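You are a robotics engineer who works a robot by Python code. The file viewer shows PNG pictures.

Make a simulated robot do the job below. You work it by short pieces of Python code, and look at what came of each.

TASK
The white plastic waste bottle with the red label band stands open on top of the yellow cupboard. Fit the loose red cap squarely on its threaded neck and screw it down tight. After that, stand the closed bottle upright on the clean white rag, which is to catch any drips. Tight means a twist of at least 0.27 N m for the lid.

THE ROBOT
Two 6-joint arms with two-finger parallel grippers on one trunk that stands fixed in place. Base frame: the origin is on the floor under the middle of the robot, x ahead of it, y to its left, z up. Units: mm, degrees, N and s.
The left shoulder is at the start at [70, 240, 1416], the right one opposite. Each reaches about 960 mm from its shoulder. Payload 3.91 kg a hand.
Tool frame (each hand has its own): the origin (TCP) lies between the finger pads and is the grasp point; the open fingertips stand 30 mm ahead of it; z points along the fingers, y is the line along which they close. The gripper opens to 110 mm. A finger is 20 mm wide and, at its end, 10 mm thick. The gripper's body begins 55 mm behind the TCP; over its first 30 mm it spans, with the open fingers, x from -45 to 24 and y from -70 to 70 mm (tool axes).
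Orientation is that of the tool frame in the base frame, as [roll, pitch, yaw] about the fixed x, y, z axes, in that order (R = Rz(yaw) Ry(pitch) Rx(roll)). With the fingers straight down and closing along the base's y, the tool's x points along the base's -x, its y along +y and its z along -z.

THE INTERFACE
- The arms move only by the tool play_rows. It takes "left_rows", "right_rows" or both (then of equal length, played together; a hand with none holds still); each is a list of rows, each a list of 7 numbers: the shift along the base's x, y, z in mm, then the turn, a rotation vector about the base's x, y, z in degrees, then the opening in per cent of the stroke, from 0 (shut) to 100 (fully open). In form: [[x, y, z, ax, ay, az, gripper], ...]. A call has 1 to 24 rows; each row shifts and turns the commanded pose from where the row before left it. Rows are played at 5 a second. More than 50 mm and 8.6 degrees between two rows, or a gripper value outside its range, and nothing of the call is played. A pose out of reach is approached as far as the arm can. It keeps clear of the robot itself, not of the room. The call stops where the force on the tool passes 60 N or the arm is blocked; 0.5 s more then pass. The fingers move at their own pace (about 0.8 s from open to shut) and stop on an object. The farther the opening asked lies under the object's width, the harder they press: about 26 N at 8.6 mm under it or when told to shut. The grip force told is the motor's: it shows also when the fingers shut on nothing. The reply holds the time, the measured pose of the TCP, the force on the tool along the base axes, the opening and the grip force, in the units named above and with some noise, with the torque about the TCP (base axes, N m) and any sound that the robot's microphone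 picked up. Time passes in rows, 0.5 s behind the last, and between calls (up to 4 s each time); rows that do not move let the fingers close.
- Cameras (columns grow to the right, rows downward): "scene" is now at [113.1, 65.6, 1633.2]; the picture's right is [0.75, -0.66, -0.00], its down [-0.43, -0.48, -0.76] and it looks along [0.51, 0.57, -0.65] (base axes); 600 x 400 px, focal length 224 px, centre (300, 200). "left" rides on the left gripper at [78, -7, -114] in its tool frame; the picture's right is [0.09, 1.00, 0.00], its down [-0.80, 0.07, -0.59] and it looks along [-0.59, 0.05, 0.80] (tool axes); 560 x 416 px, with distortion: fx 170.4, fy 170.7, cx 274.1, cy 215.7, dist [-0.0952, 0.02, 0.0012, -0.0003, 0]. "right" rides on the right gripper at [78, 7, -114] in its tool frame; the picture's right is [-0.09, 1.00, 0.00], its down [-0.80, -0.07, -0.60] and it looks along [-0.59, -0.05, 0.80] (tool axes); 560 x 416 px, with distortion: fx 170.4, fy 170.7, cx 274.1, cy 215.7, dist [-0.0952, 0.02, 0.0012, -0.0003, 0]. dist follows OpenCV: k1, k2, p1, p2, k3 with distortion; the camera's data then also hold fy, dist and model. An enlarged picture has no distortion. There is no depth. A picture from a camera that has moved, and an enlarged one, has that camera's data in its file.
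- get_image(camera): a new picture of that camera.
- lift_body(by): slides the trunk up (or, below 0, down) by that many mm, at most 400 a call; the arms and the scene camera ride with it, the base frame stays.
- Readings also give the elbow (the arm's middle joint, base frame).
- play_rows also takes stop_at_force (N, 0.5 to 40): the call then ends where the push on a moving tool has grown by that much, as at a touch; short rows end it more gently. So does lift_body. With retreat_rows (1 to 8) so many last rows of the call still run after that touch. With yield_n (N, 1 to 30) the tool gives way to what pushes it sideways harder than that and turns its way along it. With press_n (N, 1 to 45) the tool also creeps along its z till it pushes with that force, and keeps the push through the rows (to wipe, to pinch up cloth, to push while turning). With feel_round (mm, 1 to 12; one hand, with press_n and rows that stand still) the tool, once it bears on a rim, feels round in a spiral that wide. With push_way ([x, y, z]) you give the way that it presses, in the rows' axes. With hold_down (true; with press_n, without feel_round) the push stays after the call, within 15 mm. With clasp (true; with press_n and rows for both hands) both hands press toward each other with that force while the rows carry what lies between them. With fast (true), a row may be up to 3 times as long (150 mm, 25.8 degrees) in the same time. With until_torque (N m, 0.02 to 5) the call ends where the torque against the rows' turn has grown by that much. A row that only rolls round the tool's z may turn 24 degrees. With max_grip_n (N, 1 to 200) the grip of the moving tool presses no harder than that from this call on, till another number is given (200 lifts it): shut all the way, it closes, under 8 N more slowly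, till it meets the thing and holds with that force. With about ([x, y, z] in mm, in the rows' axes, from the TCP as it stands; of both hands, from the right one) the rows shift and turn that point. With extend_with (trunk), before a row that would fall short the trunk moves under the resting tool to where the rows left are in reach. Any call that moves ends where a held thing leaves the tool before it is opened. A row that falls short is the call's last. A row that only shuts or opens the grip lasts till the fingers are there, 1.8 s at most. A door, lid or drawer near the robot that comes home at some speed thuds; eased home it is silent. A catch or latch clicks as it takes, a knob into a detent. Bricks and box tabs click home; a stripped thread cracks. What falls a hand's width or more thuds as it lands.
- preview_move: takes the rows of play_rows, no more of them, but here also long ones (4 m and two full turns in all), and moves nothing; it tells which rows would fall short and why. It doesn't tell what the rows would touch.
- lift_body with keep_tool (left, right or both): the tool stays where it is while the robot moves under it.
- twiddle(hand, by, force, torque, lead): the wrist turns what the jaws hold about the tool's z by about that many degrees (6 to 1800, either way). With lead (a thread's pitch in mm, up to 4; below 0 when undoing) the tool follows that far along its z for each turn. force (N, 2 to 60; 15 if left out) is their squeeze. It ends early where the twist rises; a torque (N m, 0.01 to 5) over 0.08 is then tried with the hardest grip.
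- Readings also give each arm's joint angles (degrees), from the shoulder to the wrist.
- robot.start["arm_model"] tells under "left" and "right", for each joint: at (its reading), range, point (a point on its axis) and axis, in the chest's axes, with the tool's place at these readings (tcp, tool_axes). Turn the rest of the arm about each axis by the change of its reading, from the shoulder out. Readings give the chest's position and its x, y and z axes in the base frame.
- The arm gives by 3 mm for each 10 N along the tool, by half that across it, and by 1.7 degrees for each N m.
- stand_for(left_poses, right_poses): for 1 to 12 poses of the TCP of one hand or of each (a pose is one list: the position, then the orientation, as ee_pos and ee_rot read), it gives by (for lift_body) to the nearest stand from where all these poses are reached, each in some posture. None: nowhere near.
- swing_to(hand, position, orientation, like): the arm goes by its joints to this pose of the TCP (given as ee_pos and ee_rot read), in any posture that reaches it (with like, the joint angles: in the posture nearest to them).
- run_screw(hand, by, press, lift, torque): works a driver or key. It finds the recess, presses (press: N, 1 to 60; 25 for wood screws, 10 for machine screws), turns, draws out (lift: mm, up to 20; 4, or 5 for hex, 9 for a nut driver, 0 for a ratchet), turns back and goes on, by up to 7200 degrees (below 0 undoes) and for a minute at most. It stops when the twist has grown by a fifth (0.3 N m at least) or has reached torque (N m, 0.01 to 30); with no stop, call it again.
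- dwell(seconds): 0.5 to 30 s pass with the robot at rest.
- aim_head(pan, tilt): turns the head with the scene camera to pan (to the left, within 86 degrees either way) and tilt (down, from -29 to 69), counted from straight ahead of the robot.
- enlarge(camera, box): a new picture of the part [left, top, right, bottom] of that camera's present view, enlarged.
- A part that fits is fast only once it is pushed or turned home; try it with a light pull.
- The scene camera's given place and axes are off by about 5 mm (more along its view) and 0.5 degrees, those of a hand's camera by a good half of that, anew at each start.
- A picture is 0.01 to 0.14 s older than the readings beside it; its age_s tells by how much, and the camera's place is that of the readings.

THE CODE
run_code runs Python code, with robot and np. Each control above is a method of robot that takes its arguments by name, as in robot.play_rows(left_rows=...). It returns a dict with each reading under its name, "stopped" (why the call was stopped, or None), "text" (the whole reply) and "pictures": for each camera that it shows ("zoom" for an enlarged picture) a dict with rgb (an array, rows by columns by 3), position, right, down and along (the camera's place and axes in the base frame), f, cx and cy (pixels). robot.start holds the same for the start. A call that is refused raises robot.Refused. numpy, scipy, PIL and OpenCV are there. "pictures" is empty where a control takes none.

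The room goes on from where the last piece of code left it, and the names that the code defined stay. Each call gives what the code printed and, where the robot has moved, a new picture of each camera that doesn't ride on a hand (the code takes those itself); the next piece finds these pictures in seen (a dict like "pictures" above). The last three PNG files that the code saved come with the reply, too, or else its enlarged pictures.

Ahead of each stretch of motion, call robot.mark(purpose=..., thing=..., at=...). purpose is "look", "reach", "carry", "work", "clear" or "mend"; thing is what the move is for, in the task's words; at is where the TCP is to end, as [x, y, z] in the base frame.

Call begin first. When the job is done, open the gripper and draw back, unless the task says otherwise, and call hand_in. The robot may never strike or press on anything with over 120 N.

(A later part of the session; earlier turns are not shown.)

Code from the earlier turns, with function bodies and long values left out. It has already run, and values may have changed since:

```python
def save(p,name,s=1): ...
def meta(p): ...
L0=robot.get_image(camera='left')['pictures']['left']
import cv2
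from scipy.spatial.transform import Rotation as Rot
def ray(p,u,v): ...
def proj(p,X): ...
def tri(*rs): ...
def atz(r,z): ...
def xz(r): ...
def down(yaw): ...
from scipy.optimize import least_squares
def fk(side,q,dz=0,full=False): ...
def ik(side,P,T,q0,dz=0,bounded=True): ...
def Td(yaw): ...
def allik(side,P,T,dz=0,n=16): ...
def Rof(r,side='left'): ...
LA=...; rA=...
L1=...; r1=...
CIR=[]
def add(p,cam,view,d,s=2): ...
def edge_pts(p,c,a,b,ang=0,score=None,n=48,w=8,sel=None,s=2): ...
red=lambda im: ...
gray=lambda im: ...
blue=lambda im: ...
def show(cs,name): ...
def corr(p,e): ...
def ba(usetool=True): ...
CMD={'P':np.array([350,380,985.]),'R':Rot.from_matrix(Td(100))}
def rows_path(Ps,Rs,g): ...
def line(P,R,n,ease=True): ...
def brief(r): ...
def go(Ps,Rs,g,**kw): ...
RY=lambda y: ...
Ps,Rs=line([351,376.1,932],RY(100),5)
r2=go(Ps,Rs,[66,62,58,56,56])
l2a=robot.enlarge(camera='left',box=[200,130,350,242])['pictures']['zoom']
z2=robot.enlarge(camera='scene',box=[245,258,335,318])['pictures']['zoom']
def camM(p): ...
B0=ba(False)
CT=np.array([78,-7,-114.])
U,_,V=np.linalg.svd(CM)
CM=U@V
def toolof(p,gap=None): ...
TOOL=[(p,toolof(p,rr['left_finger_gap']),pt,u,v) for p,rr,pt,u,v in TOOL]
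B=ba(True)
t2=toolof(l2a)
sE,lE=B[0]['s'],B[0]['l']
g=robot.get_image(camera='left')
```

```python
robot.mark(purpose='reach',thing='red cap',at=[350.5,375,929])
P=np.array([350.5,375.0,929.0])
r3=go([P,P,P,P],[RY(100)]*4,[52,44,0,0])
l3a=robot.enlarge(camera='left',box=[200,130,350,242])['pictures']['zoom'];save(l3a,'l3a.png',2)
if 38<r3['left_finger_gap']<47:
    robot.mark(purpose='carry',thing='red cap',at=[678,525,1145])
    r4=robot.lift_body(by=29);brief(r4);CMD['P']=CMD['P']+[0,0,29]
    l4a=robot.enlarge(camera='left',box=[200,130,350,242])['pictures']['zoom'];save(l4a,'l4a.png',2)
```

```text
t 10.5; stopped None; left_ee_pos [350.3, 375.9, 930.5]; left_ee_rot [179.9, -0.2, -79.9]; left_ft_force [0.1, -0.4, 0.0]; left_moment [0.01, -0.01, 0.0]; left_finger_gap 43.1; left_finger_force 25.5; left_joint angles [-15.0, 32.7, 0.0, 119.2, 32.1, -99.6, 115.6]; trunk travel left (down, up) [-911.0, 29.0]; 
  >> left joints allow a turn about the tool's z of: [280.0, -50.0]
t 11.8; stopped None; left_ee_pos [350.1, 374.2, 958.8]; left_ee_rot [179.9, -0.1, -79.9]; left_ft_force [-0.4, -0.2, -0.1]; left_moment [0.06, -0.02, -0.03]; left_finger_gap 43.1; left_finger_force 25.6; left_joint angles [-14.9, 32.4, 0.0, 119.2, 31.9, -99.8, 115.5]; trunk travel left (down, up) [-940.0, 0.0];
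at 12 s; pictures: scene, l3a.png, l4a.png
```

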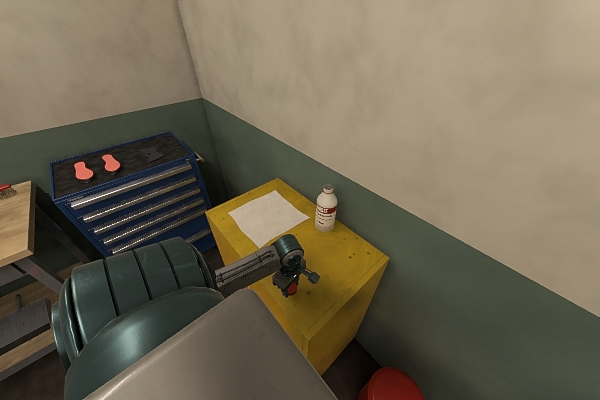

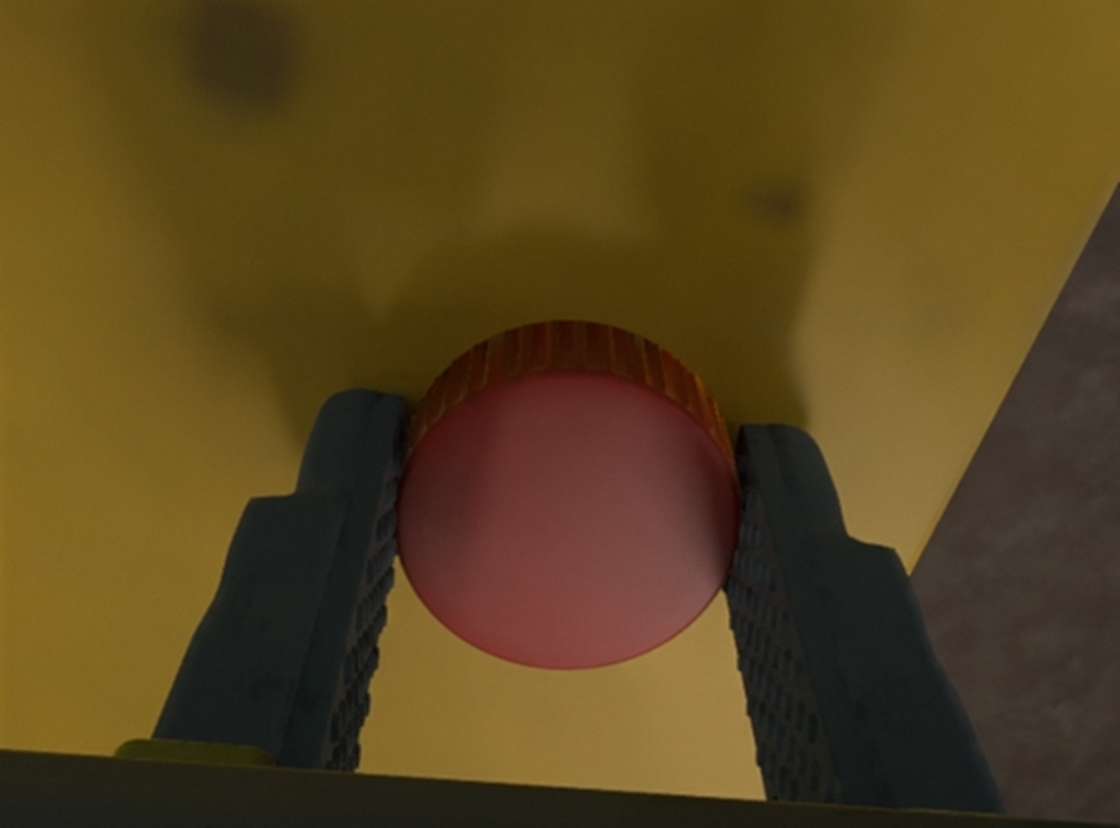

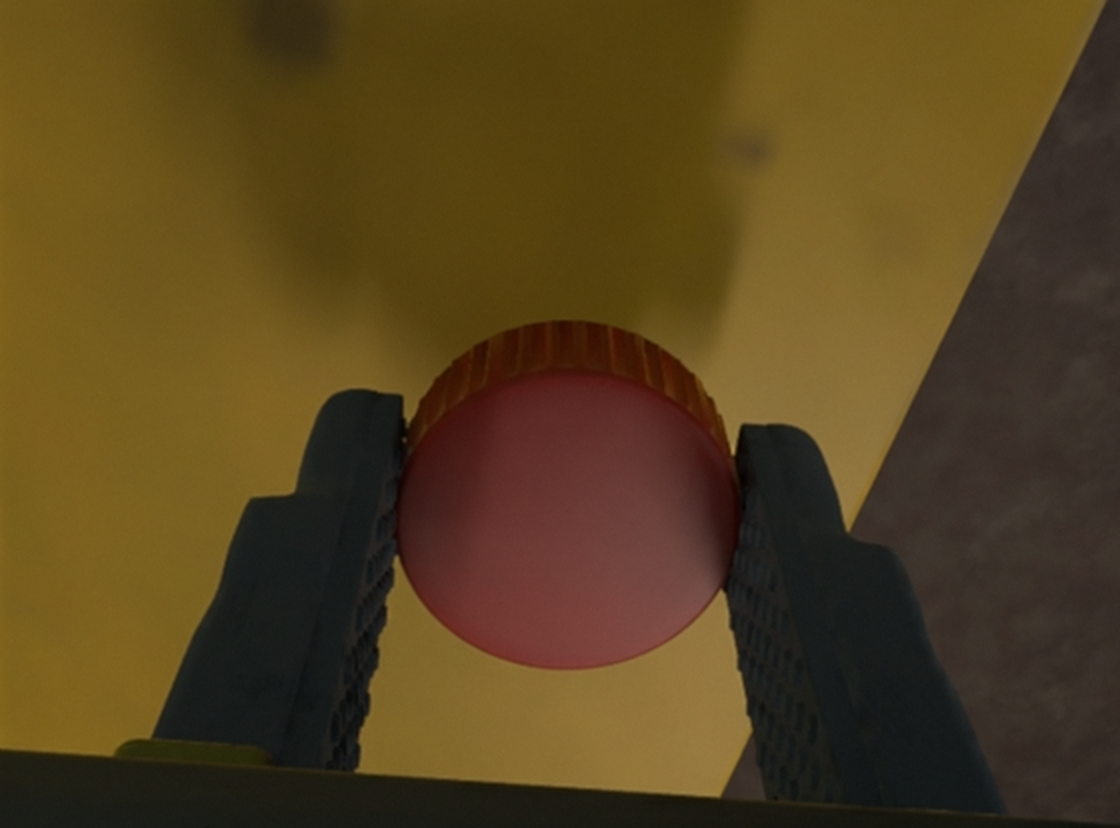

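```python
for uv,z in (((514,453),988),((394,363),988),((514,402),1012),((363,292),1012),((1003,238),1050),((945,170),1070)):
    X=atz(ray(corr(z2,sE),uv[0]/2,uv[1]/2),z);print(uv,Rof(t2).inv().apply(X-t2['left_ee_pos']).round(0))
def fitcirc(p,pts,rad,x0,E):
    q=corr(p,E);d=np.outer((pts[:,0]-q['cx'])/q['f'],q['right'])+np.outer((pts[:,1]-q['cy'])/q['f'],q['down'])+q['along']
    def f(c):
        t=(c[2]-q['position'][2])/d[:,2];X=q['position']+d*t[:,None];return np.linalg.norm(X[:,:2]-c[:2],axis=1)-rad
    s=least_squares(f,x0,loss='soft_l1',f_scale=.2);return s.x,np.std(s.fun)
cp=np.vstack([edge_pts(l4a,(568,519),171,150,0,red,sel=lambda t:25<=t<=155),edge_pts(l4a,(568,519),171,150,0,gray,sel=lambda t:225<=t<=315),edge_pts(l4a,(568,519),171,150,0,red,sel=lambda t:t<=15 or 165<=t<=185 or t>350)])
t4=toolof(l4a);c,sd=fitcirc(l4a,cp,21.6,[350,375,940],lE);capT=Rof(t4).inv().apply(c-t4['left_ee_pos']);print('cap in tool',capT,sd)
def bez(ctrl,n):
    ctrl=np.array(ctrl,float);u=np.linspace(0,1,400)[:,None]
    C=(1-u)**3*ctrl[0]+3*u*(1-u)**2*ctrl[1]+3*u*u*(1-u)*ctrl[2]+u**3*ctrl[3]
    L=np.r_[0,np.cumsum(np.linalg.norm(np.diff(C,axis=0),axis=1))]
    s=np.arange(1,n+1)/n;s=s*s*(3-2*s)*L[-1]
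    return [np.array([np.interp(k,L,C[:,i]) for i in range(3)]) for k in s]
Ps=bez([CMD['P'],[420,410,1010],[530,490,1140],[612,520,1162]],16)
q=np.array(r4['left_joint angles'])
for p in Ps:
    q,e=ik('left',p,Td(100),q,29,False);print(p.round(0),q.round(1))
print(robot.preview_move(left_rows=rows_path(Ps+[np.array([678,525,1162])],[RY(100)]*17,0))['text'])
```

```text
(514, 453) [ 22.  55. -55.]
(394, 363) [-13.  56. -55.]
(514, 402) [ 24.  55. -79.]
(363, 292) [-20.  56. -79.]
(1003, 238) [  96.  -24. -117.]
(945, 170) [  83.  -18. -137.]
cap in tool [-2.01975741  0.22684304 18.25461273] 0.3807868276609886
[354. 377. 960.] [ -14.1   32.2    0.   118.5   31.7 -100.3  115. ]
[362. 381. 967.] [ -12.6   33.     0.   118.    32.8 -101.1  115.1]
[375. 388. 978.] [ -10.4   34.2    0.   117.3   34.4 -102.3  115.3]
[391. 397. 992.] [  -7.6   35.7    0.   116.2   36.5 -103.8  115.4]
[ 409.  408. 1009.] [  -4.1   37.3    0.   114.8   38.8 -105.5  115.3]
[ 430.  421. 1028.] [  -0.1   38.6    0.   112.8   40.9 -107.5  114.7]
[ 452.  434. 1048.] [   4.3   39.7    0.   110.3   42.5 -109.7  113.6]
[ 474.  448. 1069.] [   9.    40.2    0.   107.3   43.4 -112.   111.9]
[ 498.  462. 1090.] [  14.    40.1    0.   103.7   43.3 -114.3  109.7]
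[ 521.  475. 1109.] [  19.    39.6    0.    99.7   42.3 -116.4  106.9]
[ 543.  488. 1126.] [  23.8   38.8    0.    95.5   40.5 -118.1  103.9]
[ 564.  499. 1140.] [  28.3   37.7    0.    91.1   38.1 -119.2  100.8]
[ 583.  508. 1151.] [  32.1   36.6    0.    87.    35.5 -119.7   97.9]
[ 598.  515. 1157.] [  35.1   35.6    0.    83.4   33.2 -119.7   95.6]
[ 608.  519. 1161.] [  37.1   34.9    0.    81.    31.6 -119.5   94.1]
[ 612.  520. 1162.] [  37.8   34.6    0.    80.    31.  -119.4   93.5]
left hand would fall short: row 10, 11, 12, 13, 14, 15, 16, 17 (row 10: joint 5 at its end (1 is at the shoulder); short by 10.0 mm and 0.0 degrees; another posture of the arm reaches the last pose; with extend_with the robot looks for a place from which the rows are in reach)
at 12 s; pictures: scene
```

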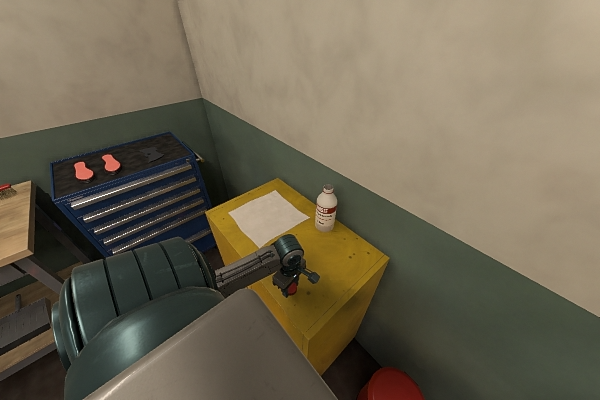

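```python
def lean(a,y=100): return Rot.from_rotvec(np.radians(a)*np.array([0.2,-0.98,0]))*RY(y)
Ps=bez([CMD['P'],[430,410,1000],[540,490,1130],[614,520,1162]],16)
s=np.arange(1,17)/16;Rs=[lean(7.5*(k*k*(3-2*k))) for k in s]
q=np.array(r4['left_joint angles']);mx=[]
for p,rr in zip(Ps,Rs):
    q,e=ik('left',p,rr.as_matrix(),q,29,False);mx.append(round(q[5],1))
print(mx)
pv=robot.preview_move(left_rows=rows_path(Ps,Rs,0))['text'];print(pv)
print(robot.preview_move(left_rows=rows_path(Ps+[np.array([678,525,1159])],Rs+[RY(100)],0))['text'])
if 'every row' in pv:
    robot.mark(purpose='carry',thing='red cap',at=[678,525,1145])
    r5=go(Ps,Rs,0)
    L5=robot.get_image(camera='left')['pictures']['left'];save(L5,'L5.png',2)
    l5a=robot.enlarge(camera='left',box=[170,120,320,232])['pictures']['zoom'];save(l5a,'l5a.png',2)
    z5=robot.enlarge(camera='scene',box=[280,174,370,234])['pictures']['zoom'];save(z5,'z5.png',2)
```

```text
[np.float64(-100.2), np.float64(-100.7), np.float64(-101.4), np.float64(-102.4), np.float64(-103.5), np.float64(-104.8), np.float64(-106.1), np.float64(-107.6), np.float64(-109.1), np.float64(-110.5), np.float64(-111.6), np.float64(-112.4), np.float64(-112.9), np.float64(-112.9), np.float64(-112.9), np.float64(-112.8)]
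every row is in reach
every row is in reach
t 15.4; stopped None; left_ee_pos [614.0, 520.7, 1162.4]; left_ee_rot [-172.8, 0.3, -79.8]; left_ft_force [-0.4, -0.5, 0.2]; left_moment [-0.02, 0.02, 0.0]; left_finger_gap 43.1; left_finger_force 26.0; left_joint angles [33.9, 37.1, 0.0, 86.0, 34.3, -113.4, 96.6]; trunk travel left (down, up) [-940.0, 0.0]; 
  >> left joints allow a turn about the tool's z of: [260.0, -70.0]
at 15 s; pictures: scene, L5.png, l5a.png, z5.png
```

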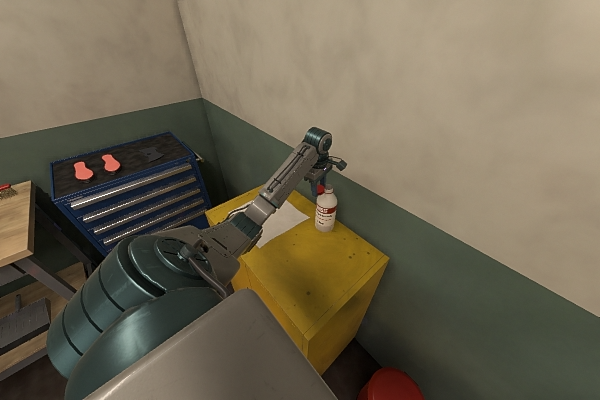

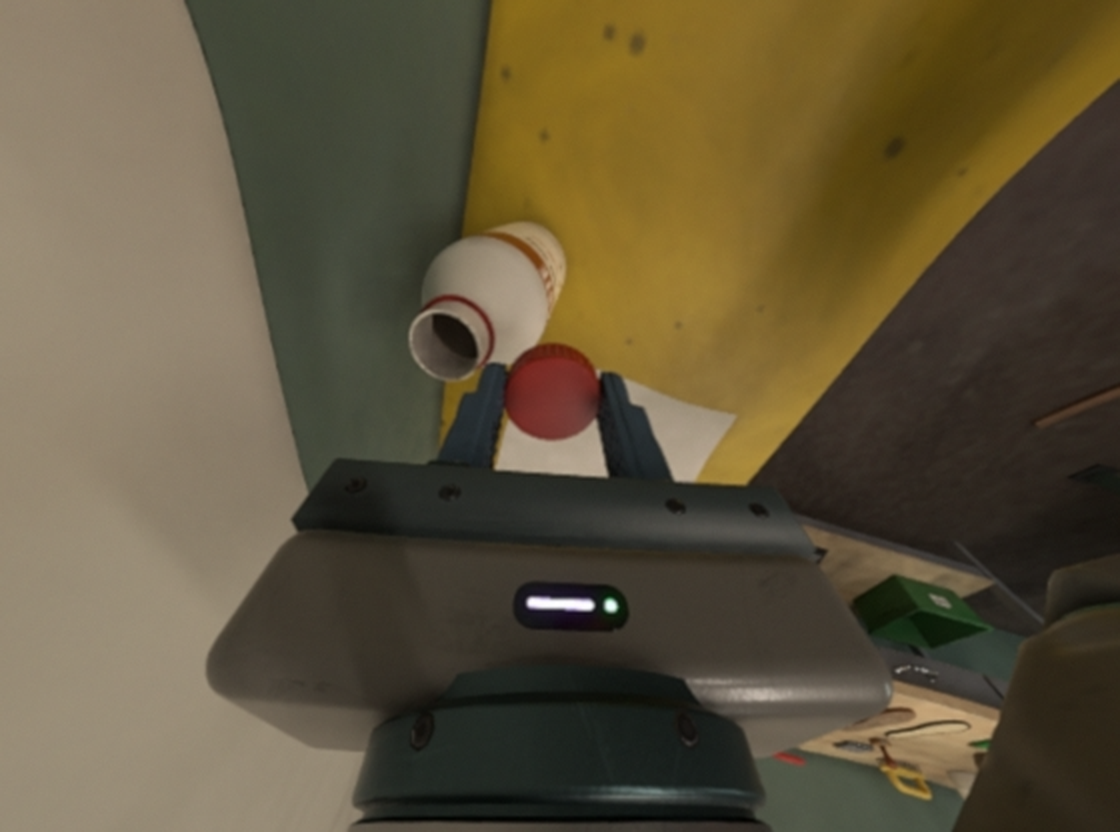

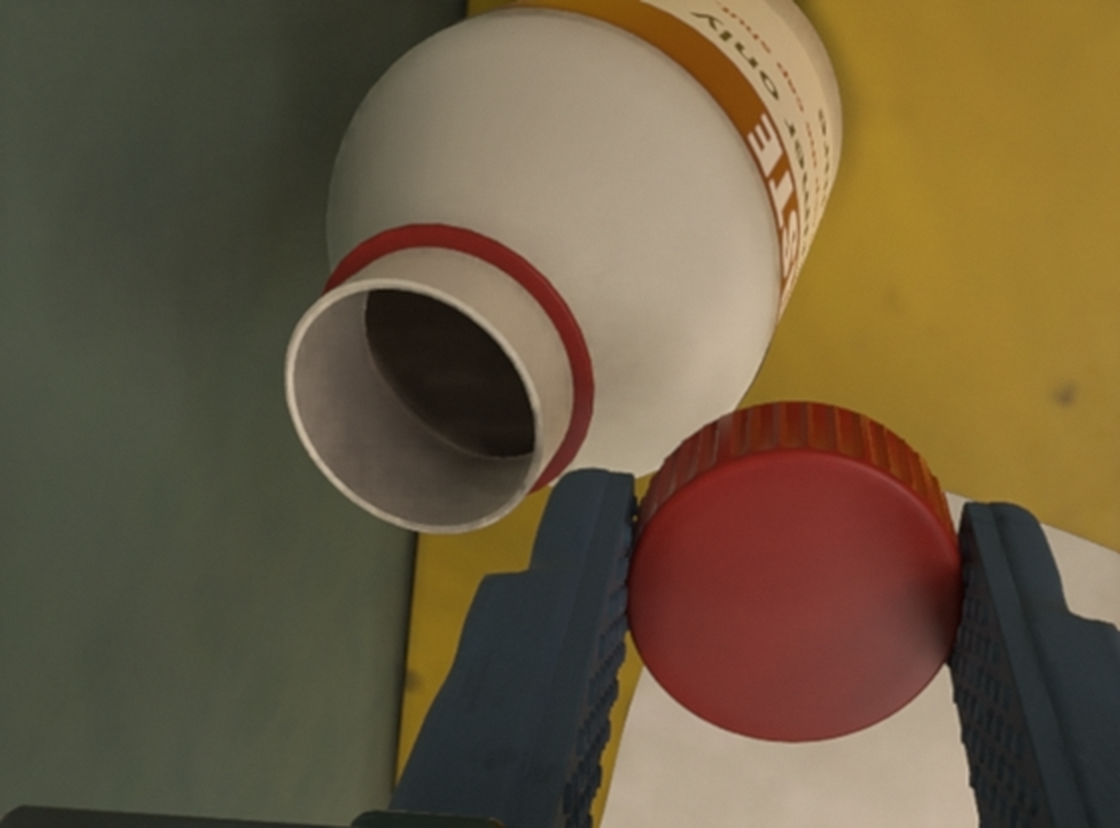

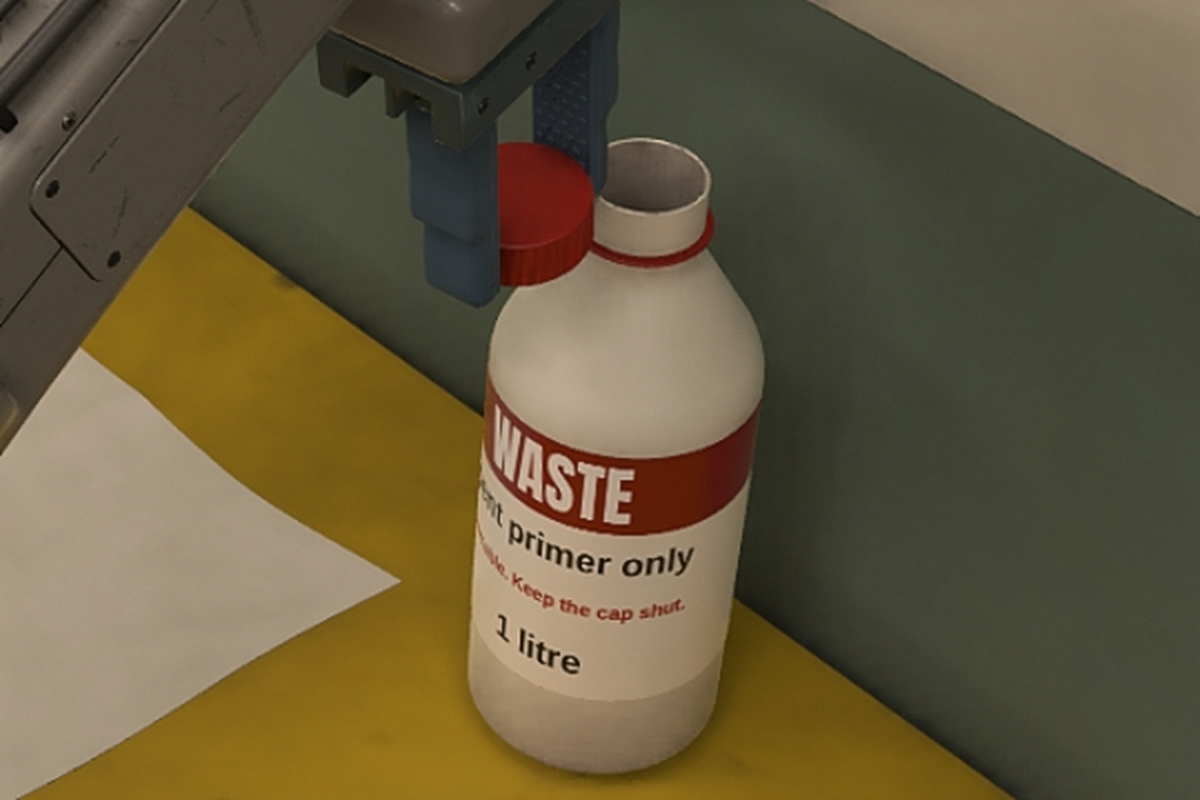

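```python
def ell_from(pts):
    (cx,cy),(A,Bb),an=cv2.fitEllipse(np.array(pts,np.float32));return (cx,cy),A/2,Bb/2,an
e=ell_from([(285,378),(320,298),(382,279),(470,308),(525,375),(542,440),(520,503),(445,533),(360,508),(305,448)])
n5=edge_pts(l5a,*e,gray,w=5)
CIR.append((l5a,'l','l5','neck',n5))
CIR.append((z5,'s','s5','neck',edge_pts(z5,(648,176),64,38,4,gray,w=5,sel=lambda t:t<120 or t>240)))
add(L5,'l','l5',dict(F=(637,43),G=(609,32),J=(506,73),I=(544,135),A=(894,148),E=(630,342),D=(679,325),C=(760,308),r4=(737,415)))
add(l5a,'l','l5',dict(E=(1065,395)))
add(z5,'s','s5',dict(r3=(401,580)))
B0=ba(False);B=ba(True);sE,lE=B[0]['s'],B[0]['l']
# held cap in the tool frame, from both cameras
t5=toolof(l5a);print(t5)
def intool(p,E,t):
    q=corr(p,E);Ri=Rof(t).inv();q['position']=Ri.apply(q['position']-t['left_ee_pos'])
    for k in ('right','down','along'): q[k]=Ri.apply(q[k])
    return q
e=ell_from([(629,595),(660,505),(730,460),(800,449),(880,470),(945,535),(961,595),(935,680),(870,729),(795,742),(710,722),(650,670)])
c5=edge_pts(l5a,*e,lambda im:im[...,0]-im[...,1],w=6)
ql=intool(l5a,lE,t5)
for rad in (21.3,21.6,22): print(rad,fitcirc(ql,c5,rad,[0,0,18],np.zeros(6)))
e=ell_from([(500,143),(545,146),(580,167),(594,200),(578,232),(540,248),(500,248),(455,222),(443,190)])
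c5s=edge_pts(z5,*e,lambda im:im[...,0]-im[...,1],w=6);c5s=c5s[c5s[:,0]>252]
qs=intool(z5,sE+B[1]['s5'],t5)
def rr_(q,pts,c):
    d=np.outer((pts[:,0]-q['cx'])/q['f'],q['right'])+np.outer((pts[:,1]-q['cy'])/q['f'],q['down'])+q['along']
    t=(c[2]-q['position'][2])/d[:,2];X=q['position']+d*t[:,None];return np.linalg.norm(X[:,:2]-c[:2],axis=1)-c[3]
s=least_squares(lambda c:np.r_[rr_(ql,c5,c),rr_(qs,c5s,c)],[0,0,18,21.6]);print('two-view cap in tool',s.x,np.std(s.fun))
print('neck from l5 only',fitcirc(l5a,n5,B[5]['neck'][3],[678,525,1118],lE))
print('wall',[atz(ray(corr(L5,lE),u/2,v/2),B[2]) for u,v in ((490,20),(467,190),(441,430))])
show([CIR[-2],CIR[-1],(l5a,0,0,0,c5),(z5,0,0,0,c5s)],'e.png')
```

```text
cost 37.6 n 552 table 896.4 +- 3.4 hw 10.0
l [-1.73 -2.17  1.11  0.02  0.02 -0.15] [0.93 1.85 2.45 0.11 0.13 0.13]
s [ 2.   -1.93  7.54 -0.24  0.16 -0.45] [2.5  3.2  2.44 0.17 0.17 0.14]
cap [351.2 376.1 912.   21.6] [0.8 0.7 3.3 0.1]
neck [ 676.2  524.4 1118.8   19.1] [1.2 0.9 3.3 0.1]
{'c3': array([747., 227., 896.]), 'c4': array([299., 227., 896.]), 'r3': array([662., 605., 898.]), 'r4': array([378., 612., 898.])}
cost 41.3 n 568 table 897.5 +- 1.2 hw 9.4
l [-1.8  -0.91  1.18  0.08  0.07 -0.2 ] [0.43 0.4  0.9  0.09 0.1  0.12]
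s [ 2.44 -3.13  8.16 -0.27  0.1  -0.5 ] [2.28 2.68 1.81 0.17 0.16 0.13]
cap [351.3 376.5 913.2  21.6] [0.5 0.6 1.2 0.1]
neck [ 675.5  524.7 1120.    19.1] [0.9 0.9 1.2 0.1]
{'c3': array([747., 228., 898.]), 'c4': array([300., 228., 898.]), 'r3': array([661., 605., 899.]), 'r4': array([378., 612., 899.])}
{'left_ee_pos': array([ 614.13462314,  520.67107691, 1161.23610836]), 'left_ee_rot': array([-172.83841819,    0.30688655,  -79.94803126]), 'left_finger_gap': None}
21.3 (array([ 0.21417686,  0.08914066, 15.25885156]), np.float64(0.15286546370389612))
21.6 (array([-0.87961893,  0.21446448, 17.05807979]), np.float64(0.1550352358074021))
22 (array([-2.3380122 ,  0.38156617, 19.45704002]), np.float64(0.15792903206953227))
two-view cap in tool [ 0.00595131  0.10749437 15.67858541 21.37084102] 0.476007216680515
neck from l5 only (array([ 675.26767017,  525.16312771, 1118.75743714]), np.float64(0.13809562630544886))
wall [array([745.7, 349.5, 897.5]), array([746.3, 471.1, 897.5]), array([744.5, 774.1, 897.5])]
at 15 s; pictures: e.png
```

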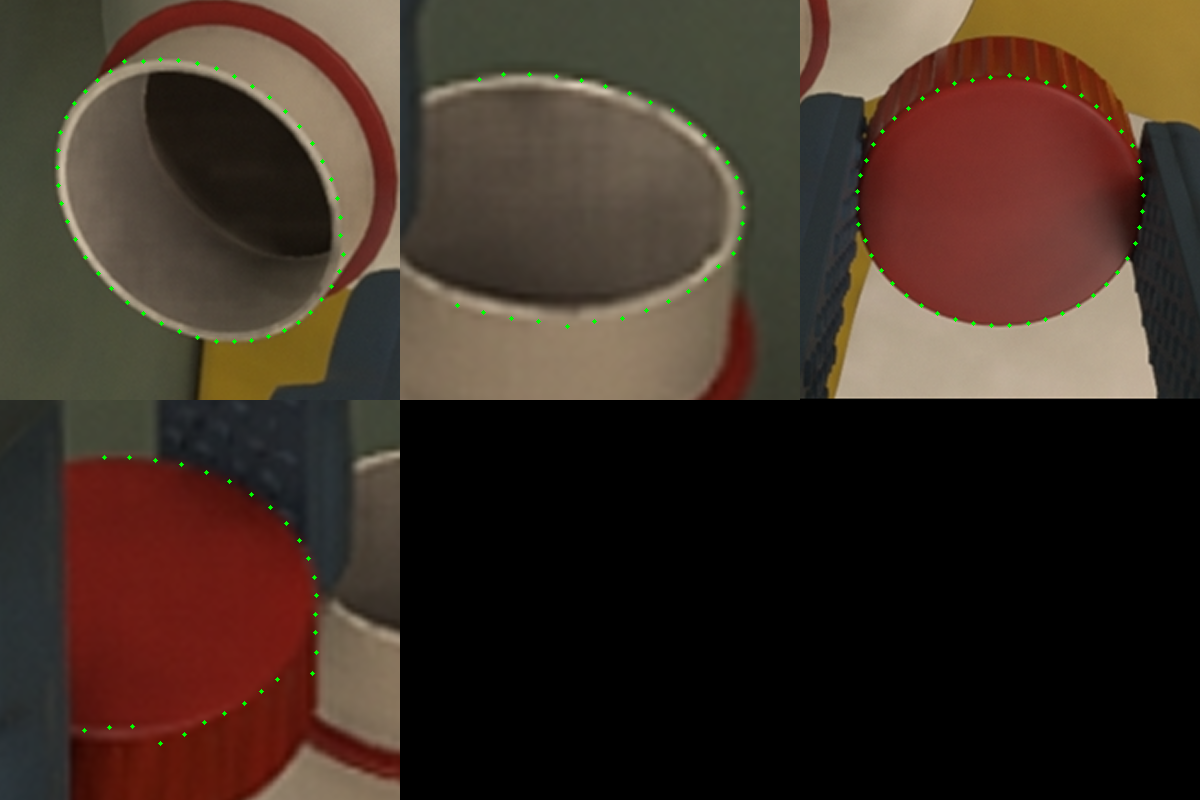

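```python
robot.mark(purpose='carry',thing='red cap',at=[675,525,1145])
Ps=bez([CMD['P'],[640,522,1163],[670,524,1164],[675.3,524.2,1158]],7)
s=np.arange(1,8)/7;Rs=[lean(7.5*(1-(k*k*(3-2*k))**1.3)) for k in s]
pv=robot.preview_move(left_rows=rows_path(Ps,Rs,0))['text'];print(pv)
if 'every row' in pv:
    r6=go(Ps,Rs,0)
    l6a=robot.enlarge(camera='left',box=[200,120,350,232])['pictures']['zoom'];save(l6a,'l6a.png',2)
    z6=robot.enlarge(camera='scene',box=[280,174,370,234])['pictures']['zoom'];save(z6,'z6.png',2)
    print(toolof(l6a))
```

```text
every row is in reach
t 17.3; stopped None; left_ee_pos [676.2, 523.8, 1158.7]; left_ee_rot [179.8, 0.1, -79.8]; left_ft_force [0.8, 0.0, -0.7]; left_moment [0.0, 0.0, 0.02]; left_finger_gap 43.1; left_finger_force 26.3; left_joint angles [47.5, 29.3, 0.0, 65.1, 21.4, -114.8, 87.0]; trunk travel left (down, up) [-940.0, 0.0]; 
  >> left joints allow a turn about the tool's z of: [250.0, -80.0]
{'left_ee_pos': array([ 676.44899273,  525.22701717, 1158.61141599]), 'left_ee_rot': array([179.81548268,   0.06479489, -79.90236266]), 'left_finger_gap': None}
at 17 s; pictures: scene, l6a.png, z6.png
```

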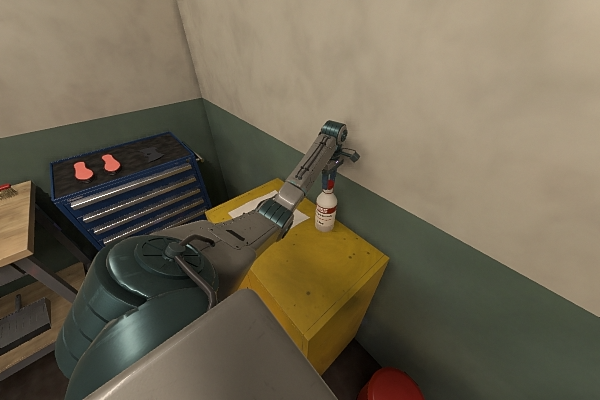

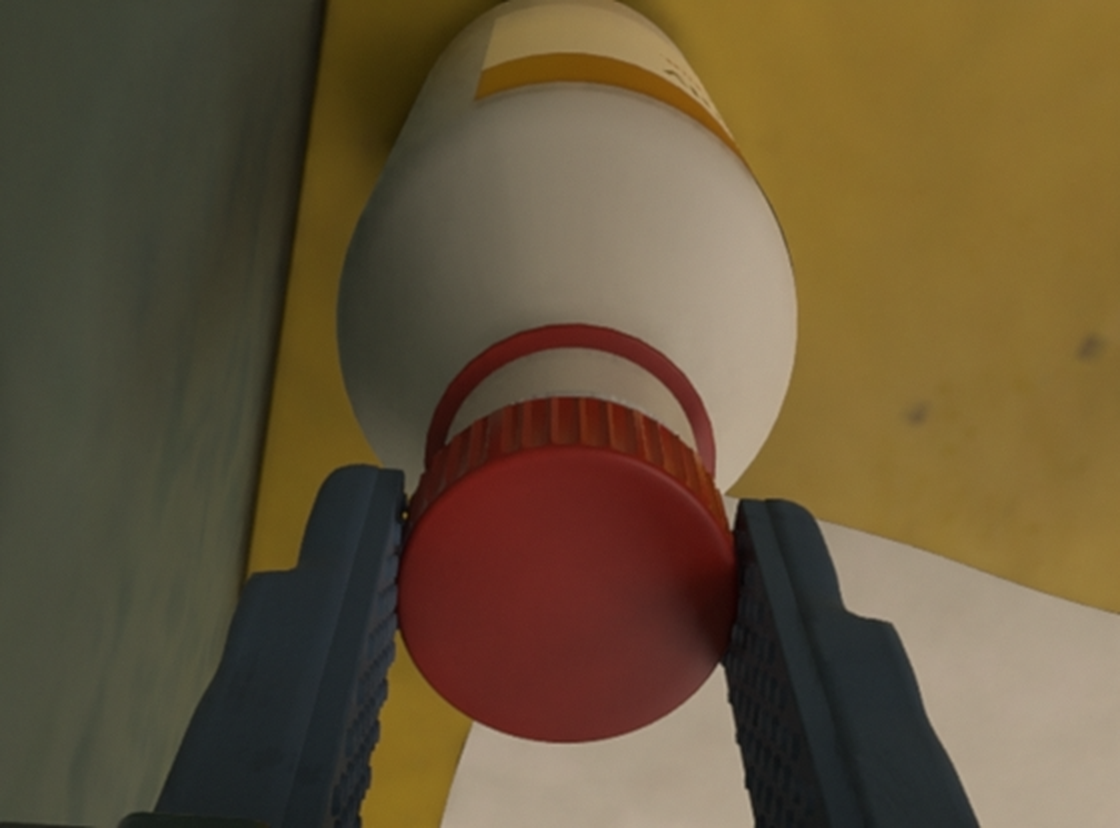

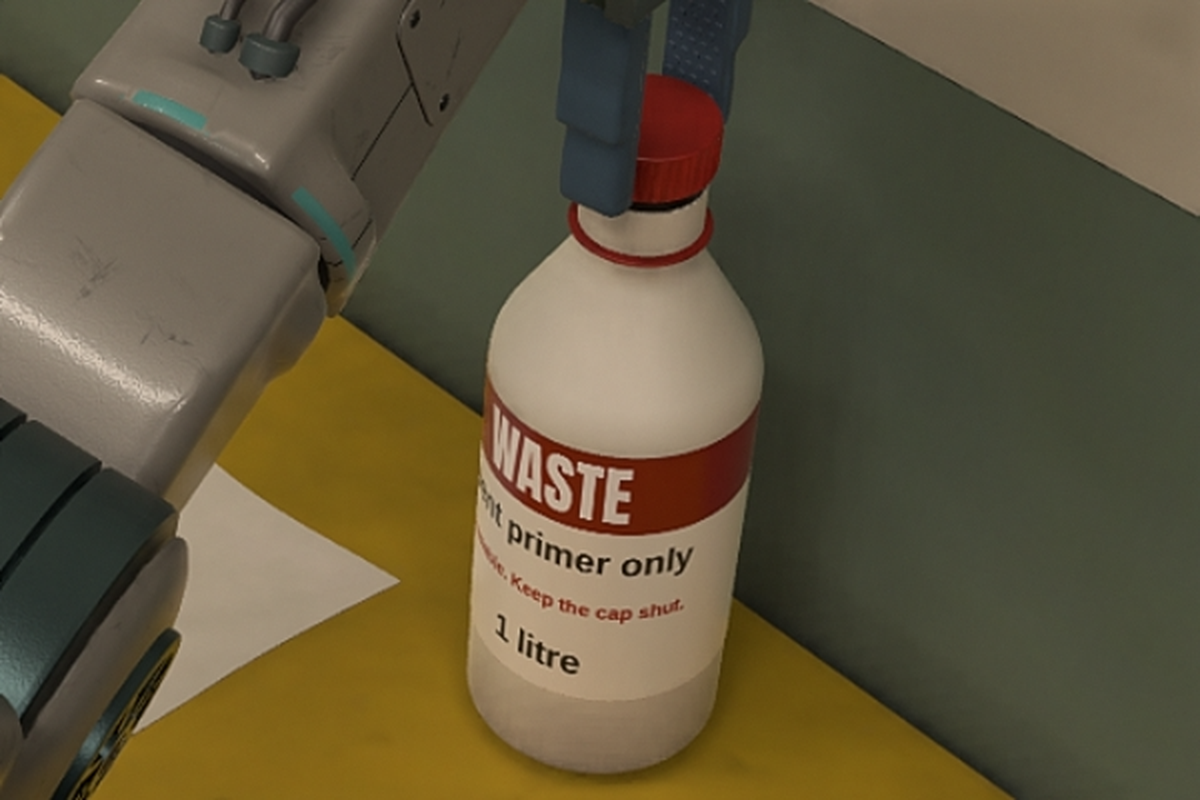

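```python
from scipy.ndimage import map_coordinates
rg=lambda im:im[...,0]-im[...,1]
def model_edge(p,E,c,angs,score,w=4):
    q=corr(p,E);S=cv2.GaussianBlur(score(np.asarray(p['rgb']).astype(np.float32)),(0,0),.7);out=[]
    for a in np.radians(angs):
        X=lambda r:proj(q,[c[0]+r*np.cos(a),c[1]+r*np.sin(a),c[2]])[0]
        p0=X(c[3]);d=X(c[3]+1)-p0;d/=np.linalg.norm(d);pts=p0+np.outer(np.arange(-w,w+.01,.1),d)
        v=map_coordinates(S,[pts[:,1]-.5,pts[:,0]-.5],order=3,mode='nearest');out.append(pts[np.argmin(np.gradient(v))])
    return np.array(out)
ring=[675.4,524.9,1101.5,21.8]
g5=model_edge(l5a,lE,ring,np.arange(180,310,6),rg,6);g6=model_edge(l6a,lE,ring,np.arange(205,350,6),rg,6);gs=model_edge(z6,sE,ring,np.arange(140,300,8),rg,4)
q5,q6,qz=corr(l5a,lE),corr(l6a,lE),corr(z6,sE+B[1]['s5'])
s=least_squares(lambda c:np.r_[rr_(q5,g5,c),rr_(q6,g6,c),rr_(qz,gs,c)*.5],ring);print(s.x,np.std(s.fun));ring=s.x
s=least_squares(lambda c:rr_(q6,g6,[c[0],c[1],ring[2],c[2]]) if False else rr_(q6,g6,np.array([c[0],c[1],ring[2],ring[3]])),ring[:2]);print('ring from l6',s.x,np.std(s.fun))
t6=toolof(l6a);print('cap bottom centre',t6['left_ee_pos']+Rof(t6).apply([-0.3,0.15,32.5]))
cs=model_edge(z6,sE+B[1]['s5'],[676.4,525.2,1142.4,21.5],np.arange(-40,55,6),rg,4)
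s=least_squares(lambda c:rr_(qz,cs,np.array([c[0],c[1],1142.4,21.5])),[676,525]);print('cap from scene',s.x)
s=least_squares(lambda c:rr_(qz,gs,np.array([c[0],c[1],ring[2],ring[3]])),[676,525]);print('ring from scene',s.x)
show([(l5a,0,0,0,g5),(l6a,0,0,0,g6),(z6,0,0,0,np.vstack([gs,cs]))],'e.png')
```

```text
[ 675.22168337  524.92920557 1102.84407635   21.8369948 ] 0.22823184459563506
ring from l6 [675.41798004 525.18778873] 0.03337186013157785
cap bottom centre [ 676.13923262  525.5139047  1126.11242763]
cap from scene [674.58815522 525.12817498]
ring from scene [675.61707673 524.94049533]
at 17 s; pictures: e.png
```

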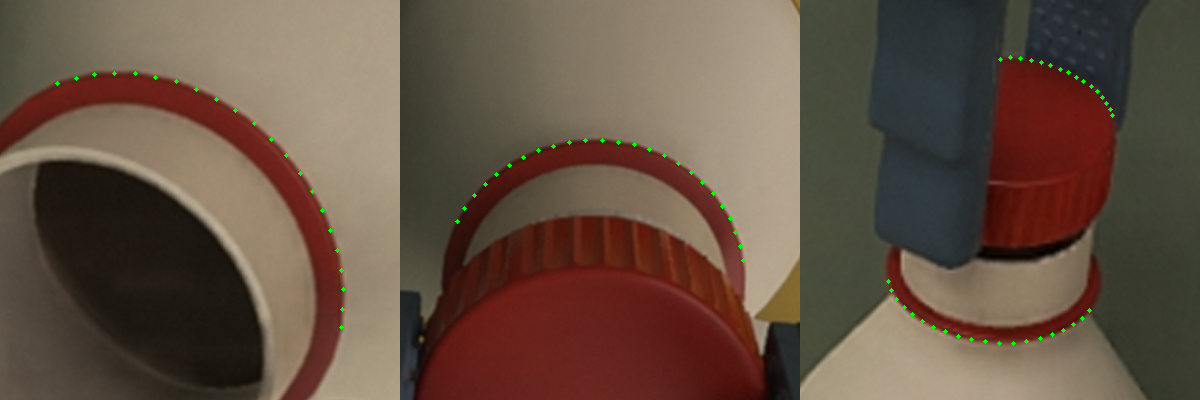

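```python
robot.mark(purpose='carry',thing='red cap',at=[675,525,1143])
r7=robot.play_rows(left_rows=[[-0.5,-0.2,-3,0,0,0,0],[0,0,-2.5,0,0,0,0]]+[[0,0,-1.5,0,0,0,0]]*11,stop_at_force=5);brief(r7)
def look(tag):
    l=robot.enlarge(camera='left',box=[200,120,350,232])['pictures']['zoom'];save(l,'l%s.png'%tag,2)
    z=robot.enlarge(camera='scene',box=[280,174,370,234])['pictures']['zoom'];save(z,'z%s.png'%tag,2)
    print(toolof(l));return l,z
l7,z7=look('7')
```

```text
t 19.0; stopped stopped in row 6 (left hand): the force on the tool changed by as much as was asked; the commanded pose now lies on the row's line, as far along as the tool got; left_ee_pos [677.6, 524.5, 1153.2]; left_ee_rot [179.8, 0.0, -79.8]; left_ft_force [0.1, -0.8, 2.6]; left_moment [-0.05, 0.02, -0.04]; left_finger_gap 43.1; left_finger_force 25.5; left_joint angles [47.2, 29.3, 0.0, 64.7, 21.5, -114.2, 87.0]; trunk travel left (down, up) [-939.0, 1.0]; 
  >> left joints allow a turn about the tool's z of: [250.0, -80.0]
  >> stopped in row 6 (left hand): the force on the tool changed by as much as was asked; the commanded pose now lies on the row's line, as far along as the tool got
{'left_ee_pos': array([ 677.00975364,  524.60966007, 1152.70852504]), 'left_ee_rot': array([179.8257178 ,  -0.08331059, -79.81797254]), 'left_finger_gap': None}
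at 19 s; pictures: scene, l7.png, z7.png
```

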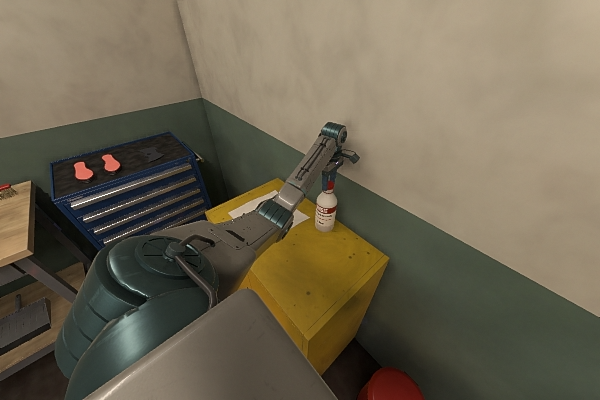

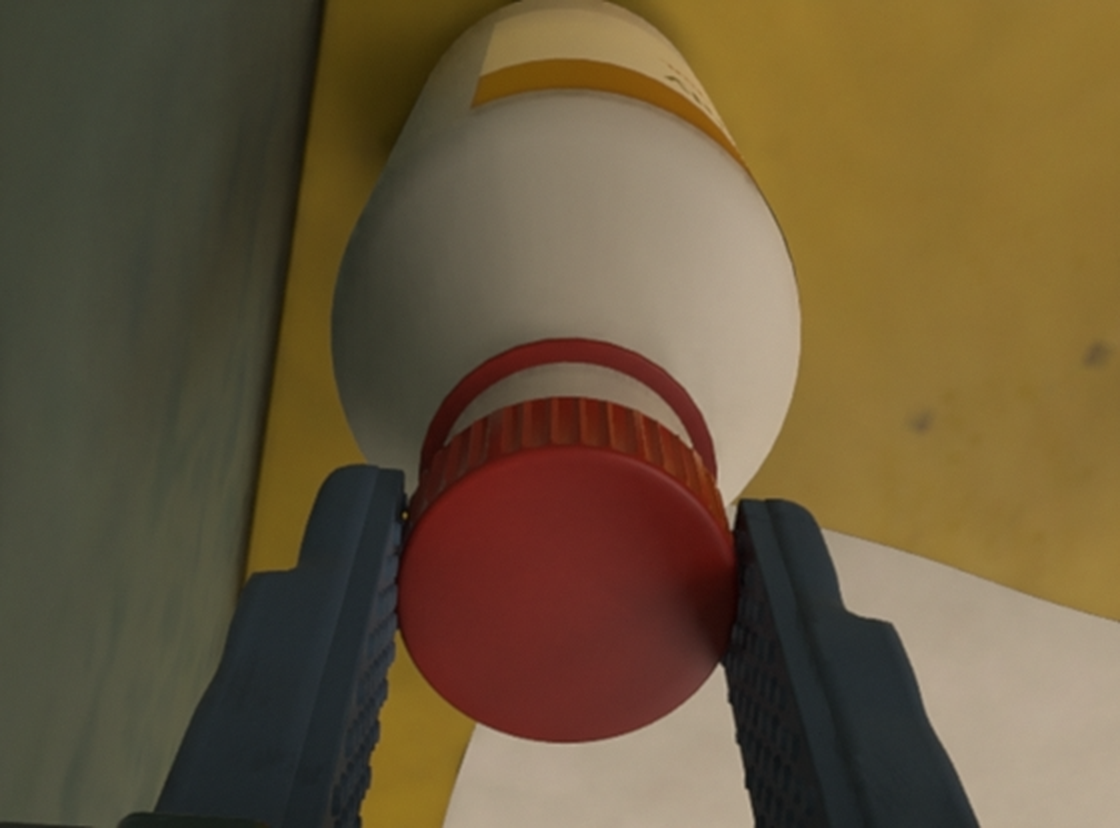

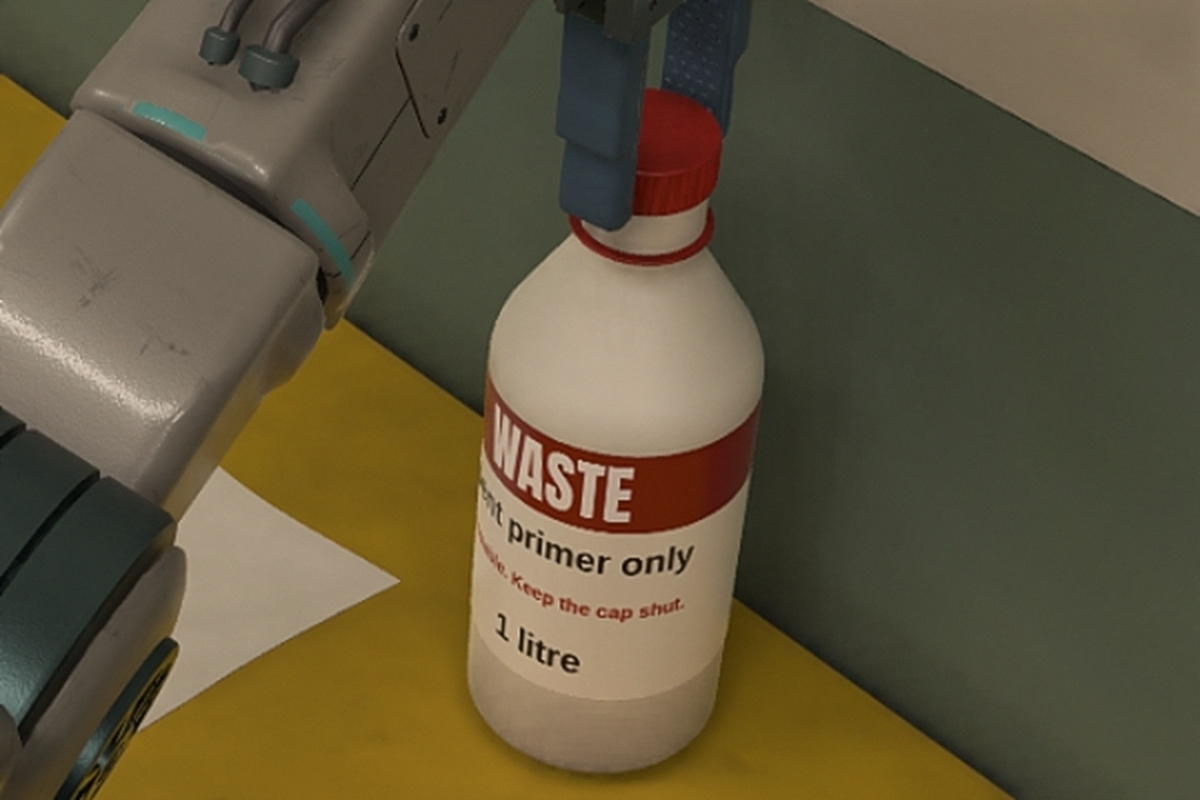

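```python
def ringfit(l,angs=np.arange(210,345,6),c=None):
    c=ring if c is None else c
    g=model_edge(l,lE,c,angs,rg,6);q=corr(l,lE)
    s=least_squares(lambda x:rr_(q,g,np.array([x[0],x[1],c[2],c[3]])),c[:2]);t=toolof(l)
    cb=t['left_ee_pos']+Rof(t).apply([-0.3,0.15,32.5])
    print('ring',s.x.round(2),round(np.std(s.fun),2),'cap bottom',cb.round(2),'need',(s.x-cb[:2]).round(2));return s.x
ringfit(l7)
qz=corr(z7,sE+B[1]['s5'])
gs=model_edge(z7,sE,ring,np.arange(190,300,6),rg,4)
s=least_squares(lambda c:rr_(qz,gs,np.array([c[0],c[1],ring[2],ring[3]])),[676,525]);print('ring from scene',s.x)
cb=model_edge(z7,sE,[676.5,525,1120,21.7],np.arange(215,300,6),rg,4)
for z in (1119,1120,1121):
    s=least_squares(lambda c:rr_(qz,cb,np.array([c[0],c[1],z,21.7])),[676,525]);print('cap bottom from scene',z,s.x)
cl=model_edge(l7,lE,[676.7,524.9,1120,21.7],np.arange(240,320,2),rg,5)
for z in (1119,1120,1121):
    s=least_squares(lambda c:rr_(corr(l7,lE),cl,np.array([c[0],c[1],z,21.7])),[676,525]);print('cap bottom from hand',z,s.x)
show([(z7,0,0,0,np.vstack([gs,cb])),(l7,0,0,0,cl)],'e.png')
```

```text
ring [676.44 524.55] 0.05 cap bottom [ 676.72  524.81 1120.21] need [-0.28 -0.27]
ring from scene [676.20002193 525.24440664]
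cap bottom from scene 1119 [678.02967502 527.73748425]
cap bottom from scene 1120 [677.00918946 526.93237288]
cap bottom from scene 1121 [675.9887012  526.12725015]
cap bottom from hand 1119 [676.50242783 526.27782071]
cap bottom from hand 1120 [676.63696945 525.91202377]
cap bottom from hand 1121 [676.77153205 525.54608898]
at 19 s; pictures: e.png
```

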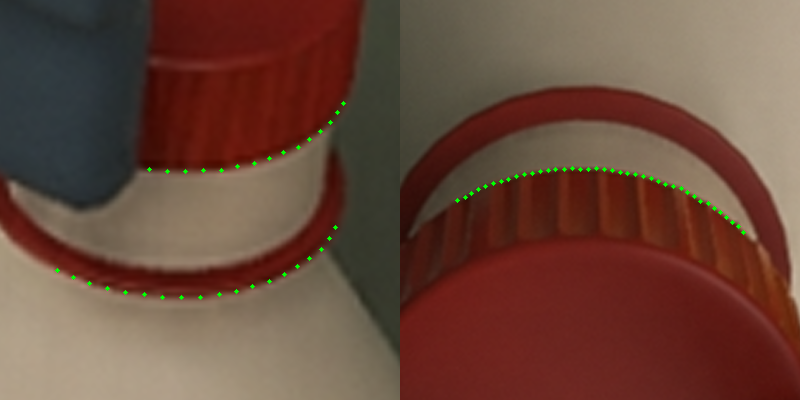

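```python
robot.mark(purpose='carry',thing='red cap',at=[675,524,1143])
r8=robot.play_rows(left_rows=[[0,0,2.0,0,0,0,0],[-1.1,-1.0,0.3,0,0,0,0],[0,0,-0.5,0,0,0,0]]+[[0,0,-1.2,0,0,0,0]]*14,stop_at_force=5);brief(r8)
l8,z8=look('8');ringfit(l8)
```

```text
t 21.3; stopped stopped in row 9 (left hand): the force on the tool changed by as much as was asked; the commanded pose now lies on the row's line, as far along as the tool got; left_ee_pos [674.1, 523.7, 1152.9]; left_ee_rot [-179.9, -0.1, -79.9]; left_ft_force [0.2, 0.3, 1.2]; left_moment [0.0, -0.01, 0.0]; left_finger_gap 43.1; left_finger_force 25.4; left_joint angles [46.7, 29.4, 0.0, 65.6, 21.9, -114.3, 87.3]; trunk travel left (down, up) [-939.0, 1.0]; 
  >> left joints allow a turn about the tool's z of: [250.0, -80.0]
  >> stopped in row 9 (left hand): the force on the tool changed by as much as was asked; the commanded pose now lies on the row's line, as far along as the tool got
{'left_ee_pos': array([ 675.43689174,  523.8323239 , 1153.80987434]), 'left_ee_rot': array([-179.94303818,   -0.13482034,  -79.93677958]), 'left_finger_gap': None}
ring [676.03 524.95] 0.04 cap bottom [ 675.28  524.03 1121.31] need [0.75 0.92]
at 21 s; pictures: scene, l8.png, z8.png
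```

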